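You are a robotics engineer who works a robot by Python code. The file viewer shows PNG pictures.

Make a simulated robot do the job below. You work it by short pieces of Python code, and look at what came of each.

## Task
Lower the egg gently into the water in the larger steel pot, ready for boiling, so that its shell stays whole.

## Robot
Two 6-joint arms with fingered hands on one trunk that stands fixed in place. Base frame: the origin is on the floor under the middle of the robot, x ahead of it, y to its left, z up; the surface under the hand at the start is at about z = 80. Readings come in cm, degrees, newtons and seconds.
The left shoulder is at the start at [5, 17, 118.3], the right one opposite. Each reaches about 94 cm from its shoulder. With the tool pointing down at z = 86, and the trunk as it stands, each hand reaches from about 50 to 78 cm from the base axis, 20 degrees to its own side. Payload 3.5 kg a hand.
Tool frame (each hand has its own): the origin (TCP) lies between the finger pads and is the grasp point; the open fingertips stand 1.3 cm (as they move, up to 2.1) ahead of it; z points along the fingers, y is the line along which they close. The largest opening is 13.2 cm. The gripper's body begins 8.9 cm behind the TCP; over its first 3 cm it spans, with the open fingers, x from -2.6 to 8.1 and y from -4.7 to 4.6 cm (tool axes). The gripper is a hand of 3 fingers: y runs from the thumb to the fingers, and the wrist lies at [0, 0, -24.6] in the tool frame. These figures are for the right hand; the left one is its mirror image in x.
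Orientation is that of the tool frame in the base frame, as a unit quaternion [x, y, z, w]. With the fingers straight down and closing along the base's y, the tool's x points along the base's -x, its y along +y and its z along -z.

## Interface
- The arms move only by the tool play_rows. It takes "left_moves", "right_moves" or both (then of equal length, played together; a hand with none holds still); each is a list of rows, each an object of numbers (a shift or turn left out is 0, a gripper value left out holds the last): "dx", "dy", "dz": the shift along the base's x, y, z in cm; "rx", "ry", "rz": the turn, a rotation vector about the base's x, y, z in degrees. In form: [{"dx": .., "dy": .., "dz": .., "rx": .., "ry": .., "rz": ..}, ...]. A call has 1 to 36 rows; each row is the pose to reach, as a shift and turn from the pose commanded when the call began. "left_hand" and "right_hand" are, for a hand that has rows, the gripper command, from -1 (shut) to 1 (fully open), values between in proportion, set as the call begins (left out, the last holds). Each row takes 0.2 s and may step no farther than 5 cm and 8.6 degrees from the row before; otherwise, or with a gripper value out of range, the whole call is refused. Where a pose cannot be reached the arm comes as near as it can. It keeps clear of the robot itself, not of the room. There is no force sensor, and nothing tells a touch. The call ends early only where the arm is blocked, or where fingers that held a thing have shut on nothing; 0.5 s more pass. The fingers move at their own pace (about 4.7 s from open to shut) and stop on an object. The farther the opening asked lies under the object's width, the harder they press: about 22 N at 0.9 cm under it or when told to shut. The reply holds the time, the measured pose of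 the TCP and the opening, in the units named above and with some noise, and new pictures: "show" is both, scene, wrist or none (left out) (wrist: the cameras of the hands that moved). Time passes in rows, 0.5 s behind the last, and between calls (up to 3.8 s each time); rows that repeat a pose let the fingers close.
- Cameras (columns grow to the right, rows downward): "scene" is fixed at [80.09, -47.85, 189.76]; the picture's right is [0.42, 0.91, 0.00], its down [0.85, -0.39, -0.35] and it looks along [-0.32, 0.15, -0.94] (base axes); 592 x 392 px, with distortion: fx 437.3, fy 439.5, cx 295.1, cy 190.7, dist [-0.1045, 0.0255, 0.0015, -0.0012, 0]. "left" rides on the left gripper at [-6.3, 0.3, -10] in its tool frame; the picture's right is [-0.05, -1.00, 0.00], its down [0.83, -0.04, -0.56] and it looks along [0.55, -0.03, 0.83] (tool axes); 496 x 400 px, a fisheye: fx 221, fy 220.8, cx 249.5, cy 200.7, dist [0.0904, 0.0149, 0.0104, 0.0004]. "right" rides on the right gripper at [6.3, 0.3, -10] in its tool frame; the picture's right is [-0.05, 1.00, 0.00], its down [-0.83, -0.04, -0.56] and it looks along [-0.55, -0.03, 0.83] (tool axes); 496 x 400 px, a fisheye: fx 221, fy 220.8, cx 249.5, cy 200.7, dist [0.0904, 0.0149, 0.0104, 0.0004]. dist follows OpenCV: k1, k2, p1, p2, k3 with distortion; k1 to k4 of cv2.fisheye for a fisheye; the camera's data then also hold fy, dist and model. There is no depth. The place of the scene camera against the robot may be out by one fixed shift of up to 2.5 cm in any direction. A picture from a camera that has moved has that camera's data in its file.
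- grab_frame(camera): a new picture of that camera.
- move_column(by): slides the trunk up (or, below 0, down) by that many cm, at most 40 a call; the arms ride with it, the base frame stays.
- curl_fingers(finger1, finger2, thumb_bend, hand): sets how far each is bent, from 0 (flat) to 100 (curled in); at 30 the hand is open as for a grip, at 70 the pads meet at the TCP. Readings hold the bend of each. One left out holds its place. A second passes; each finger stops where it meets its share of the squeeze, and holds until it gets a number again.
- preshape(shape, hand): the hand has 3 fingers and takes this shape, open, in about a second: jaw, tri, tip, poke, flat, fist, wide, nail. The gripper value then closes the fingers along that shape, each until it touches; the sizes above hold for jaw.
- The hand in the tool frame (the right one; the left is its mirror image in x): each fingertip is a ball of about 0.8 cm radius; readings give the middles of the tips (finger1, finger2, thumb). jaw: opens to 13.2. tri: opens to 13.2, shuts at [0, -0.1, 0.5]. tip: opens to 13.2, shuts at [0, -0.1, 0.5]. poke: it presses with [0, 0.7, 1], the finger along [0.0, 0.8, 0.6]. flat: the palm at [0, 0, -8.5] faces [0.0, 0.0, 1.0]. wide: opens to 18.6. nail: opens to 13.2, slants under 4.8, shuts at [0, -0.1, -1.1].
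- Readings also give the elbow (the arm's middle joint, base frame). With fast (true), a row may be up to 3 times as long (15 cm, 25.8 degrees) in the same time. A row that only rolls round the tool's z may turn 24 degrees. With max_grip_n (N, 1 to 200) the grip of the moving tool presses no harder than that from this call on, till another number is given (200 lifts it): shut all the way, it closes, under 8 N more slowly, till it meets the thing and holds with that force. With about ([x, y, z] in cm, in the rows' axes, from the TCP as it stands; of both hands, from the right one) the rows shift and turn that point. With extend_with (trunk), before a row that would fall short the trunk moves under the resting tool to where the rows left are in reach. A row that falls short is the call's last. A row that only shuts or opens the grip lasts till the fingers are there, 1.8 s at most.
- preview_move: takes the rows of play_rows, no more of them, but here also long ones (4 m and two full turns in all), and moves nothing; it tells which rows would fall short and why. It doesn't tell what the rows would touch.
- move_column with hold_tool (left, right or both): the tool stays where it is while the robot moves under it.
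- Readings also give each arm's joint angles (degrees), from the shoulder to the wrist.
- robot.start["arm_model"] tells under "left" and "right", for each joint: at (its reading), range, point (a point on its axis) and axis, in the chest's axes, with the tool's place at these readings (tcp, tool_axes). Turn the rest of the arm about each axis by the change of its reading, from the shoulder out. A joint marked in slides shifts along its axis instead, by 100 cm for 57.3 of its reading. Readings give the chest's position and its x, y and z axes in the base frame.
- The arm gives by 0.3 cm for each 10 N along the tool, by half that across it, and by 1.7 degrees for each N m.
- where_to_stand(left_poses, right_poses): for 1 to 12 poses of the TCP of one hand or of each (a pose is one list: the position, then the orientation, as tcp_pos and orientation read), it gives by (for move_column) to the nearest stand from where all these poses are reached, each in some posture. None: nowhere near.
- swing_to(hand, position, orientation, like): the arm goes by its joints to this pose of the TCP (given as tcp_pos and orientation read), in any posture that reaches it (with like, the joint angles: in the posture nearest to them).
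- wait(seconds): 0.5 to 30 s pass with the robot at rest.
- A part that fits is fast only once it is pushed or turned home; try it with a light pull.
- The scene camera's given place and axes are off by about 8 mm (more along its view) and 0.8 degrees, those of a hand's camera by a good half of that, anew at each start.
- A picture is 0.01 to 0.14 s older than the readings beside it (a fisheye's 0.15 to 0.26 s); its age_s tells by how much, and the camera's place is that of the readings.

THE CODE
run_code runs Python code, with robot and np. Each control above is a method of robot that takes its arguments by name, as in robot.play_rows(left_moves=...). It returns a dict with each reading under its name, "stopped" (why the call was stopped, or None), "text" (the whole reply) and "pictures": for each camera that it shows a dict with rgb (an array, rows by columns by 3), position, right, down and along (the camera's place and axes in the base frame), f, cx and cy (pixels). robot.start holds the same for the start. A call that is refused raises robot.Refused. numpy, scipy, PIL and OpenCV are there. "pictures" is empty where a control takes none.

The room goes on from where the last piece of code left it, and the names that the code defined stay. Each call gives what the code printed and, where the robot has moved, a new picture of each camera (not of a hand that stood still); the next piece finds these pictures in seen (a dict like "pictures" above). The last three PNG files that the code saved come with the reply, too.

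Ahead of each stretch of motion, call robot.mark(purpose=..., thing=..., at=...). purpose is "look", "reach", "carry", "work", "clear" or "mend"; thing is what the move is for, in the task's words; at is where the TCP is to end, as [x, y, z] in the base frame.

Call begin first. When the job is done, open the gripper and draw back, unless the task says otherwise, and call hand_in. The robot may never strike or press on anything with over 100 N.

Request:
begin()

```text
The code runs in /workdir/runs/start0.
clock: 0.0
left_tcp_pos: [63.29, 2.42, 121.81]
left_orientation: [0.0, 1.0, 0.001, 0.0]
left_opening: 13.19
left_shape: jaw
left_bend: [30.0, 30.0, 30.0]
left_fingertips: [[-1.21, 7.47, 0.51], [1.19, 7.43, 0.47], [-0.08, -7.52, 0.4]]
left_joint angles: [-14.0, 115.1, 0.0, 13.9, 0.0, -115.1, 104.0]
left_elbow: [54.4, 4.82, 142.41]
right_tcp_pos: [25.35, -67.01, 117.38]
right_orientation: [-0.001, 1.0, 0.0, 0.0]
right_opening: 13.18
right_shape: jaw
right_bend: [30.0, 30.0, 30.0]
right_fingertips: [[1.19, 7.35, 0.49], [-1.23, 7.42, 0.47], [-0.06, -7.52, 0.34]]
right_joint angles: [67.8, 113.7, 0.0, 9.7, 0.0, -113.7, -157.8]
right_elbow: [22.02, -58.4, 138.02]
trunk travel left (down, up): [-66.8, 4.2]
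chest position: [-0.14, -0.11, 118.34]
chest axes: [[1.0, 0.0002, 0.0001], [-0.0002, 1.0, 0.0007], [-0.0001, -0.0007, 1.0]]
at 0 s; pictures: scene, right, left
```

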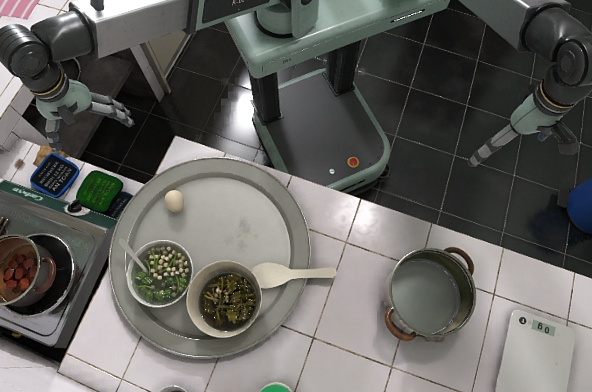

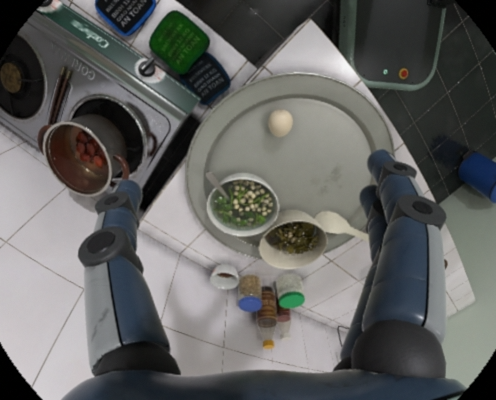

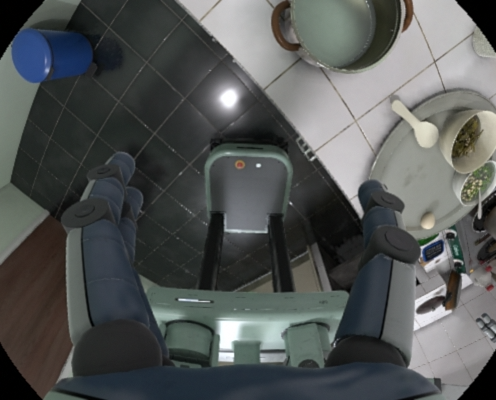

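```python
from PIL import Image
import cv2, json
S=robot.start
print(S.keys())
for k,p in S['pictures'].items():
    print(k,{a:b for a,b in p.items() if a!='rgb'})
    Image.fromarray(p['rgb']).resize((p['rgb'].shape[1]*3,p['rgb'].shape[0]*3),Image.BICUBIC).save(f'{k}0.png')
print(json.dumps(S['arm_model']))
```

```text
dict_keys(['stopped', 'text', 'clock', 'left_tcp_pos', 'left_orientation', 'left_opening', 'left_shape', 'left_bend', 'left_fingertips', 'left_joint angles', 'left_elbow', 'right_tcp_pos', 'right_orientation', 'right_opening', 'right_shape', 'right_bend', 'right_fingertips', 'right_joint angles', 'right_elbow', 'trunk travel left (down, up)', 'chest position', 'chest axes', 'pictures', 'arm_model'])
scene {'position': array([ 80.09, -47.85, 189.76]), 'right': array([0.4174, 0.9087, 0.    ]), 'down': array([ 0.8505, -0.3907, -0.3521]), 'along': array([-0.32 ,  0.147, -0.936]), 'f': 437.3, 'cx': 295.1, 'cy': 190.7, 'fy': 439.5, 'dist': array([-0.1045,  0.0255,  0.0015, -0.0012,  0.    ]), 'model': 'radial', 'age_s': 0.021}
right {'position': array([ 19.04, -66.64, 127.33]), 'right': array([5.160e-02, 9.987e-01, 7.000e-04]), 'down': array([ 0.8311, -0.0433,  0.5544]), 'along': array([ 0.5536, -0.028 , -0.8322]), 'f': 221.0, 'cx': 249.5, 'cy': 200.7, 'fy': 220.8, 'dist': array([0.0904, 0.0149, 0.0104, 0.0004]), 'model': 'fisheye', 'age_s': 0.184}
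left {'position': array([ 69.65,   2.62, 131.88]), 'right': array([ 0.0514, -0.9986, -0.0016]), 'down': array([-0.8308, -0.0436,  0.5548]), 'along': array([-0.5542, -0.0272, -0.832 ]), 'f': 221.0, 'cx': 249.5, 'cy': 200.7, 'fy': 220.8, 'dist': array([0.0904, 0.0149, 0.0104, 0.0004]), 'model': 'fisheye', 'age_s': 0.231}
{"left": {"at": [-14.01, 115.05, 0.01, 13.94, 0.0, -115.05, 104.01], "range": [[-107.0, 107.0], [38.0, 138.0], [0.0, 0.0], [0.0, 16.0], [-164.0, 164.0], [-115.0, 115.0], [-172.0, 172.0]], "point": [[5.01, 17.08, -12.94], [5.01, 17.09, 0.06], [31.38, 10.52, 12.76], [54.53, 4.75, 23.92], [54.53, 4.75, 23.92], [63.32, 2.56, 28.15], [63.32, 2.56, 21.65]], "axis": [[0.0001, 0.0007, 1.0], [-0.242, -0.9703, 0.0007], [0.0, 0.0, 0.0], [0.879, -0.2189, 0.4235], [-0.879, 0.2189, -0.4235], [-0.242, -0.9703, 0.0007], [0.0001, 0.0007, 1.0]], "slides": [false, false, false, true, false, false, false], "tcp": [63.31, 2.55, 3.52], "tool_axes": [[-1.0, -0.0002, 0.0001], [-0.0002, 1.0, -0.0007], [-0.0001, -0.0007, -1.0]]}, "right": {"at": [67.82, 113.74, 0.0, 9.7, 0.0, -113.74, -157.82], "range": [[-107.0, 107.0], [38.0, 138.0], [0.0, 0.0], [0.0, 16.0], [-164.0, 164.0], [-115.0, 115.0], [-172.0, 172.0]], "point": [[5.01, -16.92, -12.92], [5.01, -16.91, 0.08], [15.38, -42.33, 12.18], [21.92, -58.37, 19.81], [21.92, -58.37, 19.81], [25.38, -66.84, 23.84], [25.38, -66.85, 17.34]], "axis": [[-0.0001, -0.0007, -1.0], [-0.926, -0.3775, 0.0004], [0.0, 0.0, 0.0], [0.3456, -0.8474, 0.4031], [0.3456, -0.8474, 0.4031], [-0.926, -0.3775, 0.0004], [-0.0001, -0.0007, -1.0]], "slides": [false, false, false, true, false, false, false], "tcp": [25.37, -66.86, -0.8], "tool_axes": [[-1.0, 0.0001, 0.0001], [0.0001, 1.0, -0.0007], [-0.0001, -0.0007, -1.0]]}}
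at 0 s; pictures: scene0.png, right0.png, left0.png
```

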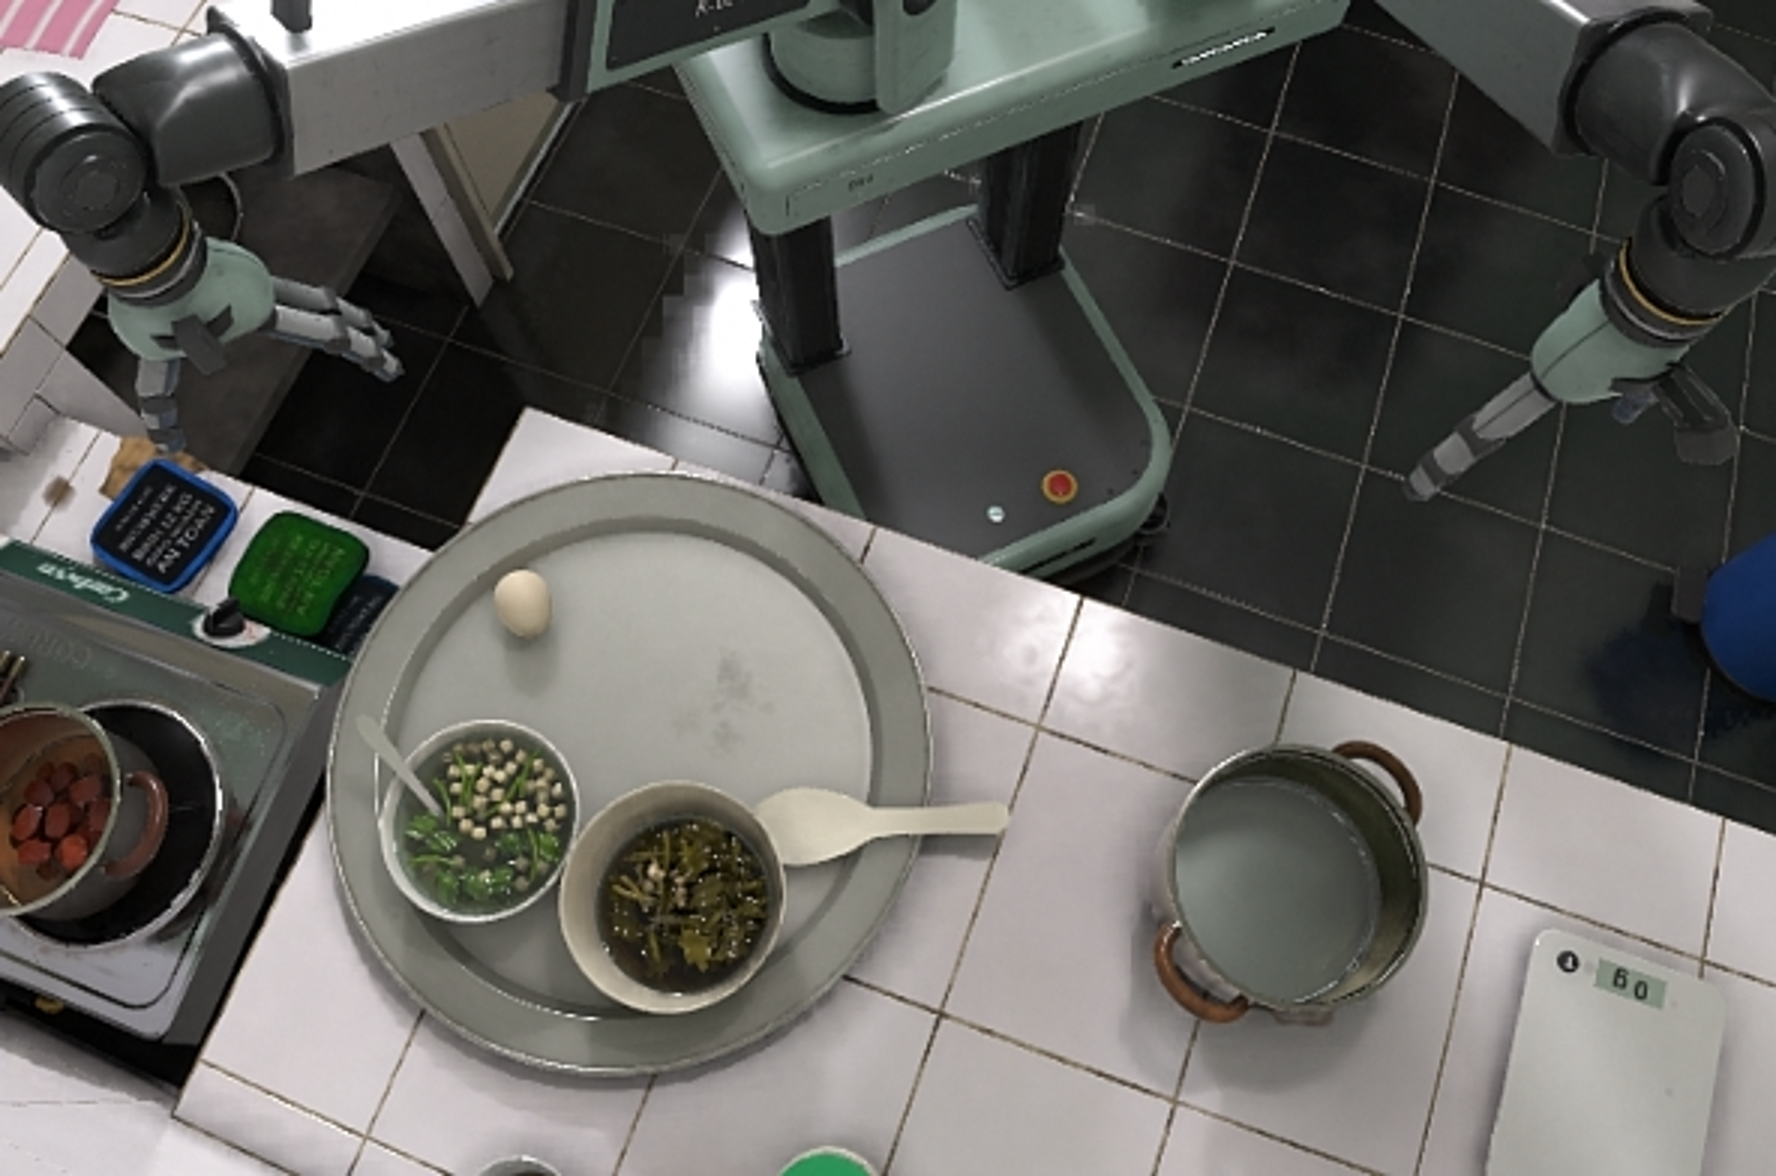

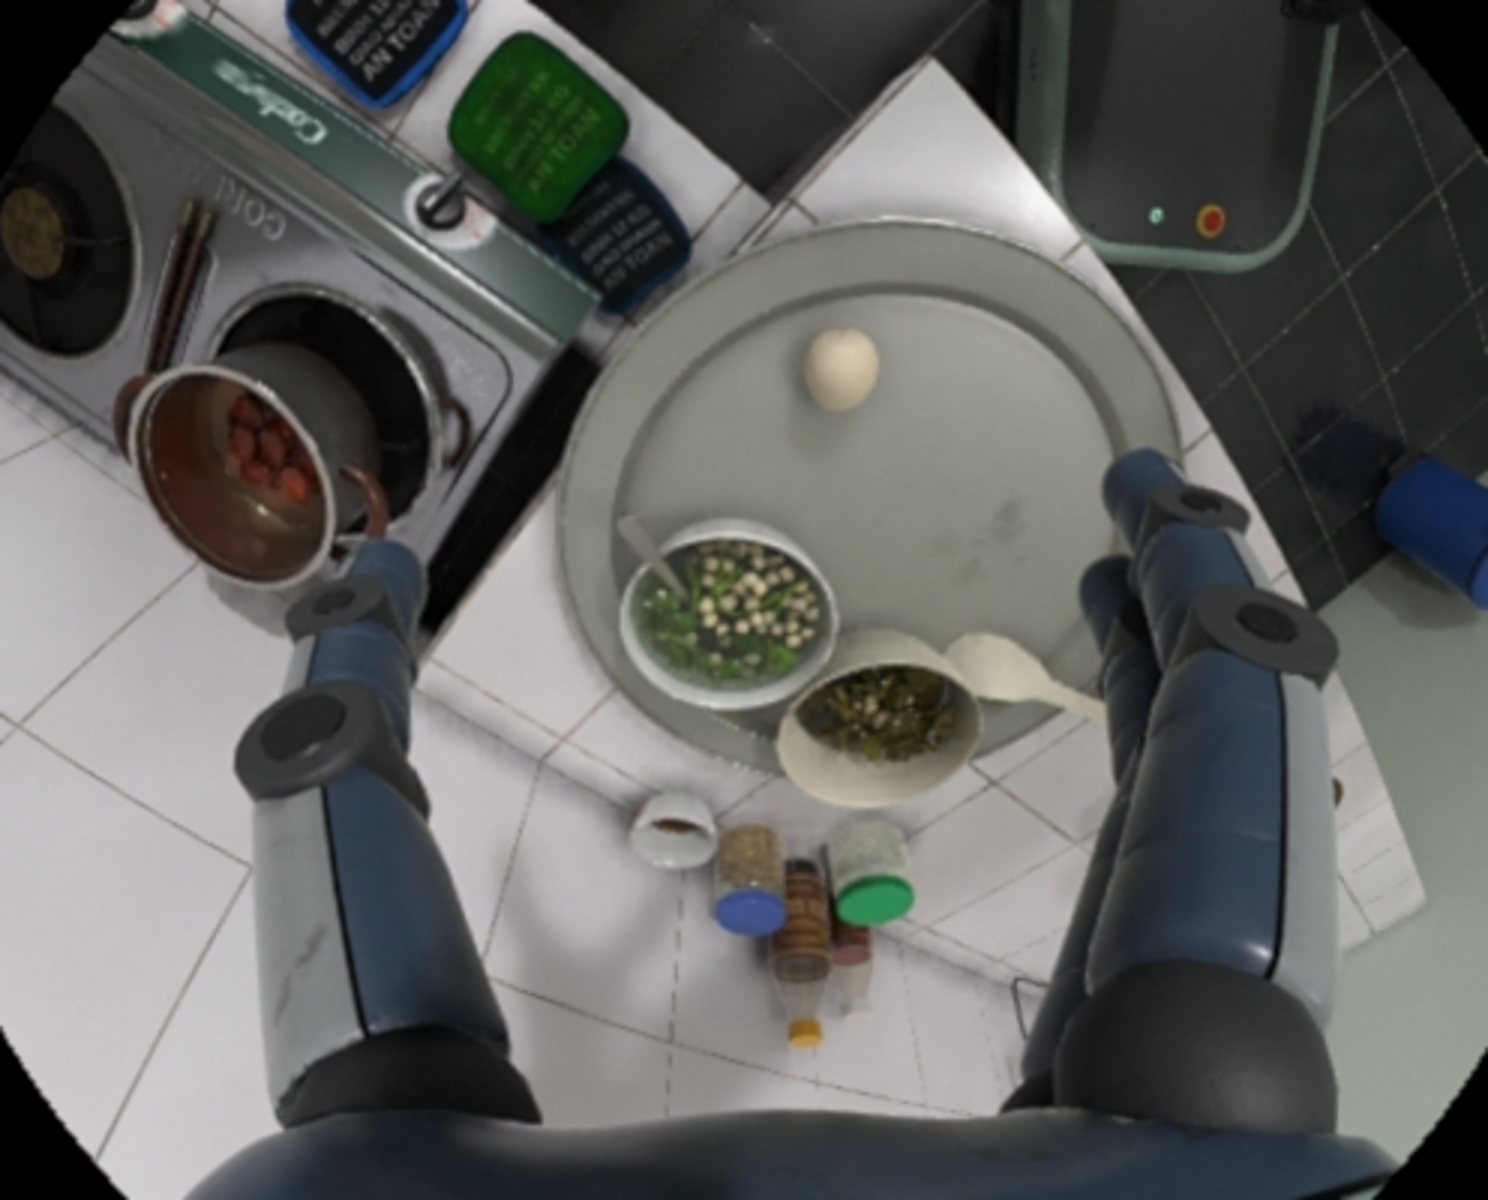

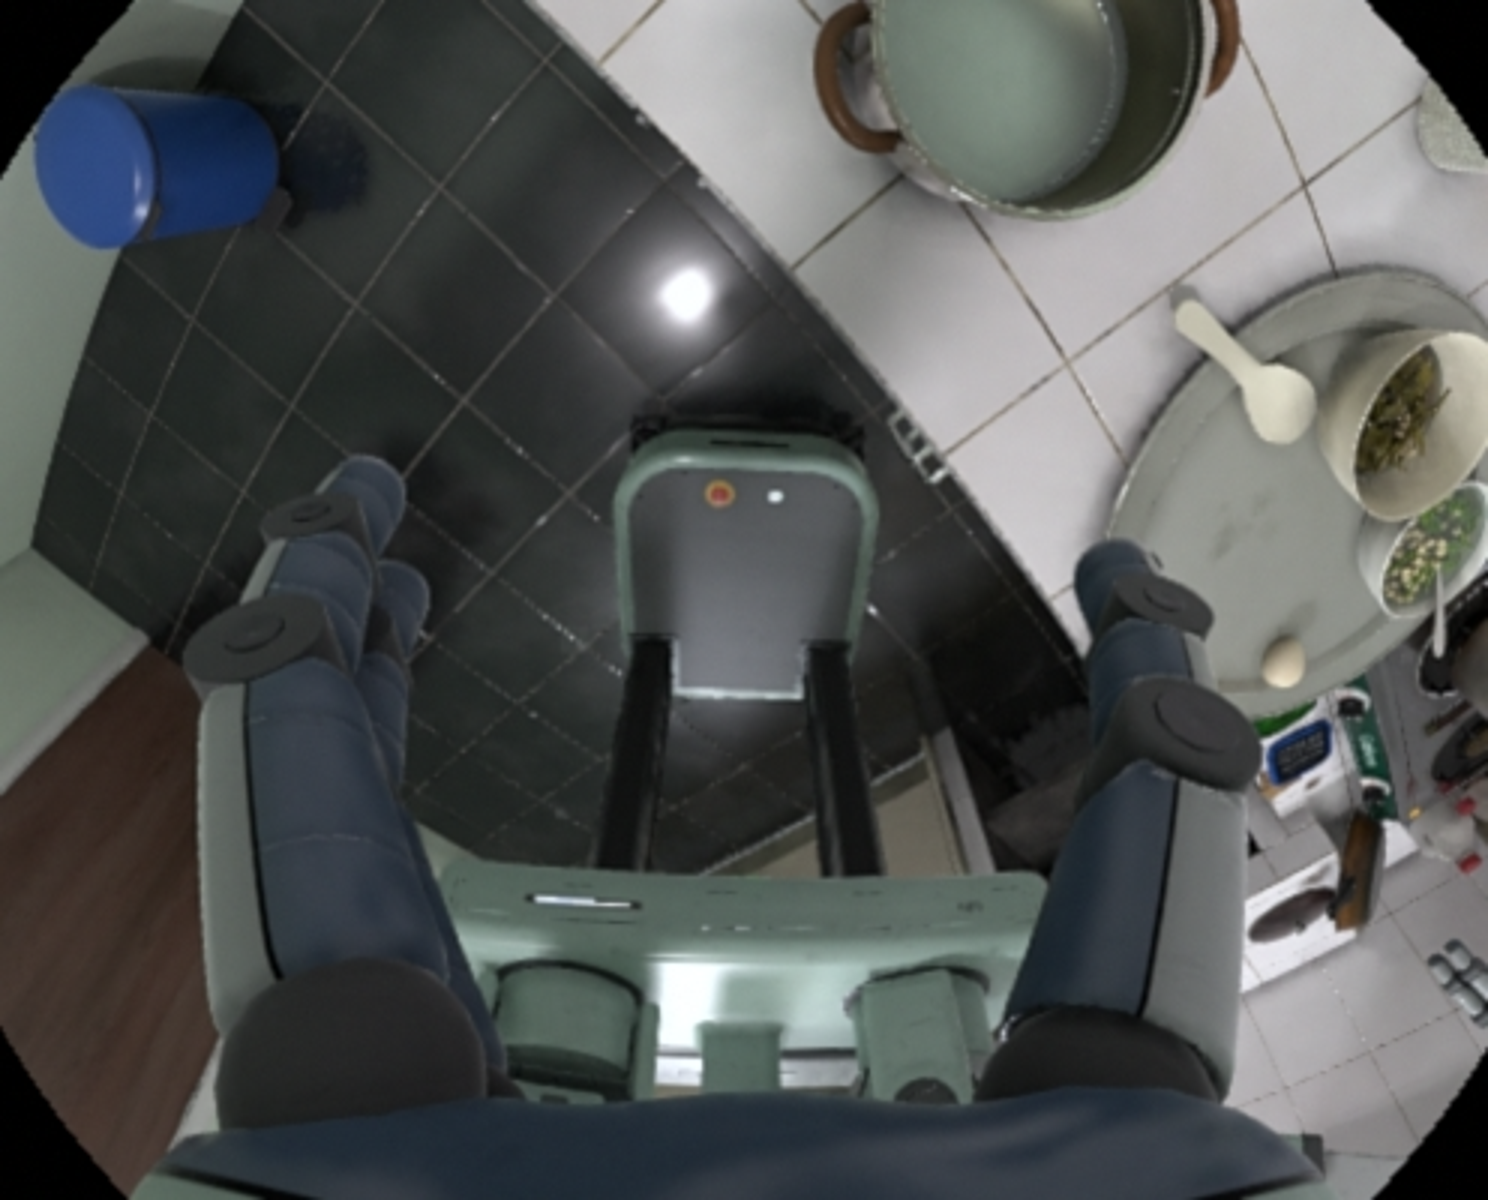

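```python
from scipy.spatial.transform import Rotation as Rot
from scipy.optimize import least_squares
def K(p): return np.array([[p['f'],0,p['cx']],[0,p['fy'],p['cy']],[0,0,1.]])
def Rc(p): return np.array([p['right'],p['down'],p['along']])
def ray(p,uv):
    uv=np.array(uv,float).reshape(-1,1,2)
    if p['model']=='fisheye':
        xy=(uv.reshape(-1,2)-[p['cx'],p['cy']])/[p['f'],p['fy']]
        td=np.linalg.norm(xy,axis=1); k=p['dist']; t=td.copy()
        for _ in range(30):
            f=t*(1+k[0]*t**2+k[1]*t**4+k[2]*t**6+k[3]*t**8)-td
            t-=f/(1+3*k[0]*t**2+5*k[1]*t**4+7*k[2]*t**6+9*k[3]*t**8)
        d=np.c_[xy/np.maximum(td,1e-9)[:,None]*np.sin(t)[:,None],np.cos(t)]
    else:
        n=cv2.undistortPoints(uv,K(p),np.array(p['dist'])).reshape(-1,2)
        d=np.c_[n,np.ones(len(n))]
    d=d@Rc(p); return d/np.linalg.norm(d,axis=1)[:,None]
def proj(p,X):
    X=np.array(X,float).reshape(-1,3); c=(X-p['position'])@Rc(p).T
    if p['model']=='fisheye':
        r=np.linalg.norm(c[:,:2],axis=1); t=np.arctan2(r,c[:,2]); k=p['dist']
        td=t*(1+k[0]*t**2+k[1]*t**4+k[2]*t**6+k[3]*t**8)
        return c[:,:2]/np.maximum(r,1e-9)[:,None]*td[:,None]*[p['f'],p['fy']]+[p['cx'],p['cy']]
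    return cv2.projectPoints(c,np.zeros(3),np.zeros(3),K(p),np.array(p['dist']))[0].reshape(-1,2)
def onz(p,uv,z):
    d=ray(p,uv); t=(z-p['position'][2])/d[:,2]; return p['position']+d*t[:,None]
def tri(obs):
    A=np.zeros((3,3));b=np.zeros(3)
    for p,uv in obs:
        d=ray(p,uv)[0];M=np.eye(3)-np.outer(d,d);A+=M;b+=M@p['position']
    X=np.linalg.solve(A,b)
    return X,[np.round(proj(p,X)[0]-uv,1) for p,uv in obs]
def grab(cam,n=6):
    ps=[]
    for i in range(n):
        r=robot.grab_frame(camera=cam); ps.append(r['pictures'][cam])
    p=dict(ps[-1]); p['rgb']=np.mean([q['rgb'].astype(float) for q in ps],0).round().astype(np.uint8)
    for k in ['position','right','down','along']: p[k]=np.mean([q[k] for q in ps],0)
    return p
def crop(p,x0,y0,x1,y1,s,name,pts=None,grid=10):
    im=cv2.resize(p['rgb'][y0:y1,x0:x1],None,fx=s,fy=s,interpolation=cv2.INTER_CUBIC).copy()
    if grid:
        for x in range((x0//grid+1)*grid,x1,grid):
            X=int((x-x0+.5)*s); cv2.line(im,(X,0),(X,8),(255,255,0),1); cv2.putText(im,str(x),(X-12,20),0,.4,(255,0,0),1)
        for y in range((y0//grid+1)*grid,y1,grid):
            Y=int((y-y0+.5)*s); cv2.line(im,(0,Y),(8,Y),(255,255,0),1); cv2.putText(im,str(y),(10,Y+4),0,.4,(255,0,0),1)
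    if pts is not None:
        for P,col in pts:
            for u,v in P: cv2.circle(im,(int((u-x0+.5)*s),int((v-y0+.5)*s)),1,col,-1)
    if name: Image.fromarray(im).save(name)
    return im
P0={c:grab(c) for c in ['scene','right','left']}
sc,rt,lf=P0['scene'],P0['right'],P0['left']
u=lambda x,y:np.array([(x+.5)/3-.5,(y+.5)/3-.5])
print('egg',tri([(sc,u(523,603)),(rt,u(841,369)),(lf,u(1284,663))]))
print('egg rl',tri([(rt,u(841,369)),(lf,u(1284,663))]))
print('corner',tri([(sc,u(527,408)),(rt,u(934,57))]))
print('estop',tri([(sc,u(1059,486)),(rt,u(1211,220)),(lf,u(719,493))]))
print('led',tri([(sc,u(995,514)),(rt,u(1157,215)),(lf,u(775,496))]))
print('tile',tri([(sc,u(1037,728)),(lf,u(1066,362))]))
print('tile',tri([(sc,u(941,1014)),(lf,u(1305,183))]))
print('tile',tri([(sc,u(1082,597)),(lf,u(946,457))]))
print('tile',tri([(sc,u(1296,671)),(lf,u(793,269))]))
crop(sc,370,230,490,355,9,'a.png'); crop(lf,260,0,425,90,8,'b.png'); crop(rt,255,100,305,150,16,'c.png')
```

```text
egg (array([ 31.16993774, -61.11417252,  81.11462969]), [array([-1.1, -3. ]), array([-1.5,  3.1]), array([-1.2, -1.1])])
egg rl (array([ 30.73690577, -61.09807508,  81.55645781]), [array([-1.1,  1.6]), array([-1.1,  0.6])])
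corner (array([  9.81052514, -54.18868616,  75.47834402]), [array([ 1.4, -2.7]), array([-3.6,  2.6])])
estop (array([20.24598801,  6.1121979 , 22.56379195]), [array([-0.4, -2.3]), array([-1.7,  1.7]), array([-0.7,  0.1])])
led (array([20.36461209, -3.99074758, 22.7774204 ]), [array([-0.4, -2.3]), array([-1.6,  1.7]), array([-0.6, -0.1])])
tile (array([ 60.08729992, -24.37483167,  78.30433862]), [array([-0.7, -1.5]), array([ 0.3, -1.6])])
tile (array([ 78.31881423, -42.28460678,  79.08103137]), [array([-0.5, -0.7]), array([ 0.1, -0.8])])
tile (array([ 51.01139921, -15.26536938,  78.93965533]), [array([-0.6, -2.2]), array([ 0.6, -2.2])])
tile (array([65.17512549, -0.85008816, 77.99587372]), [array([-1. , -1.5]), array([-0., -2.])])
at 0 s; pictures: a.png, b.png, c.png
```

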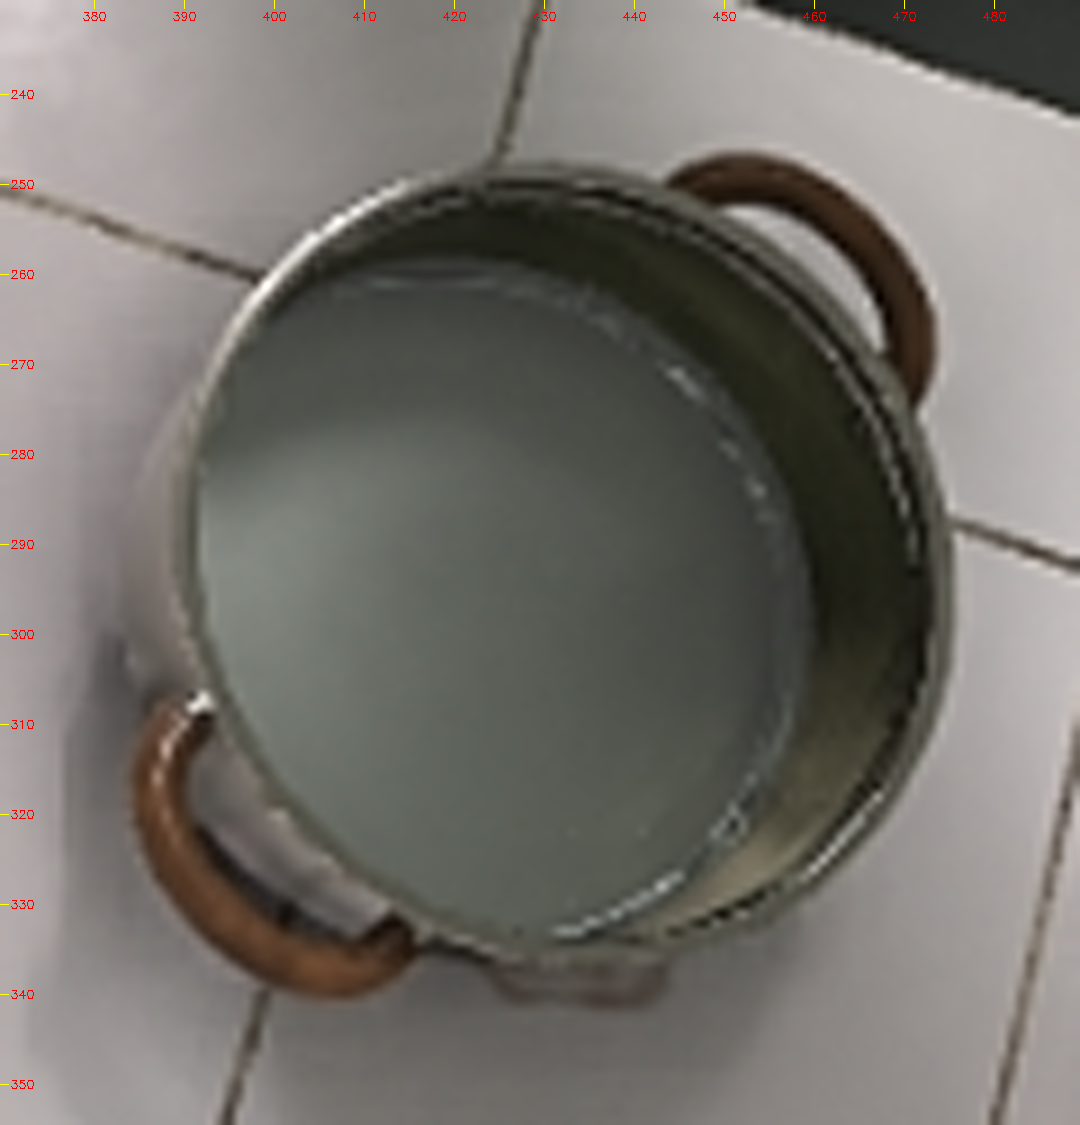

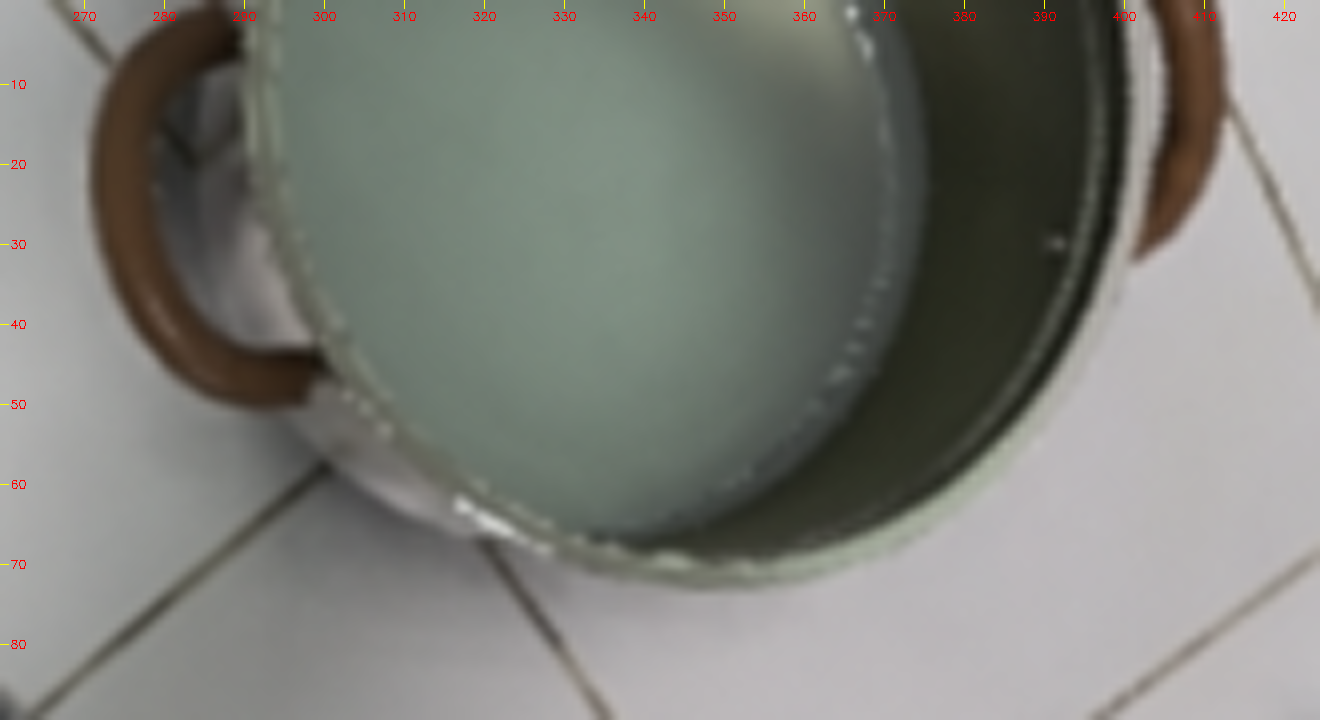

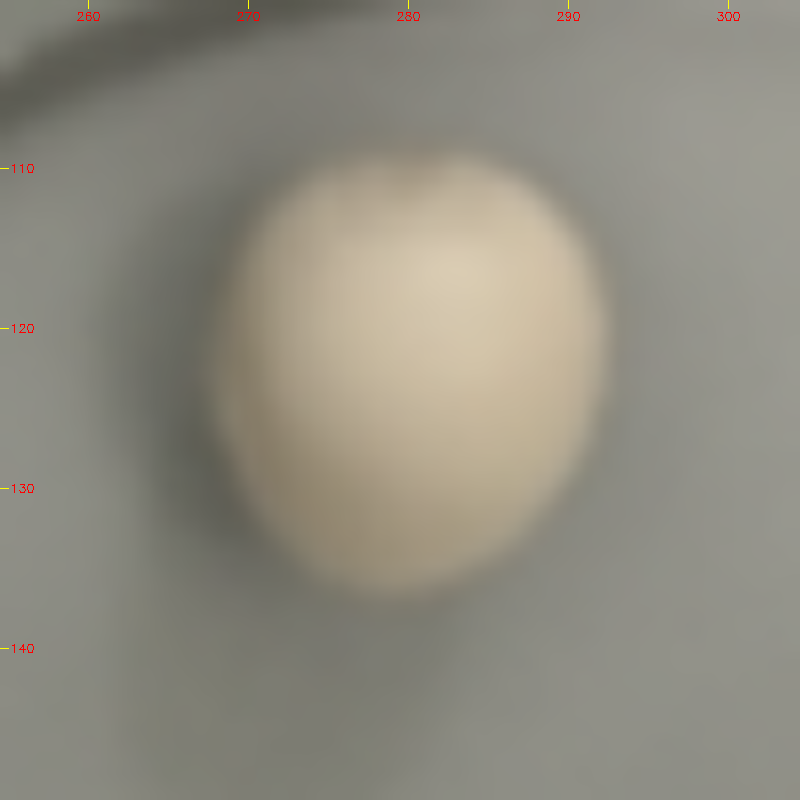

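```python
crop(sc,90,120,400,392,5,'a.png',grid=20); crop(lf,240,0,496,260,6,'b.png',grid=20); crop(rt,170,0,420,300,5,'c.png',grid=20)
```

```text
at 0 s; pictures: a.png, b.png, c.png
```

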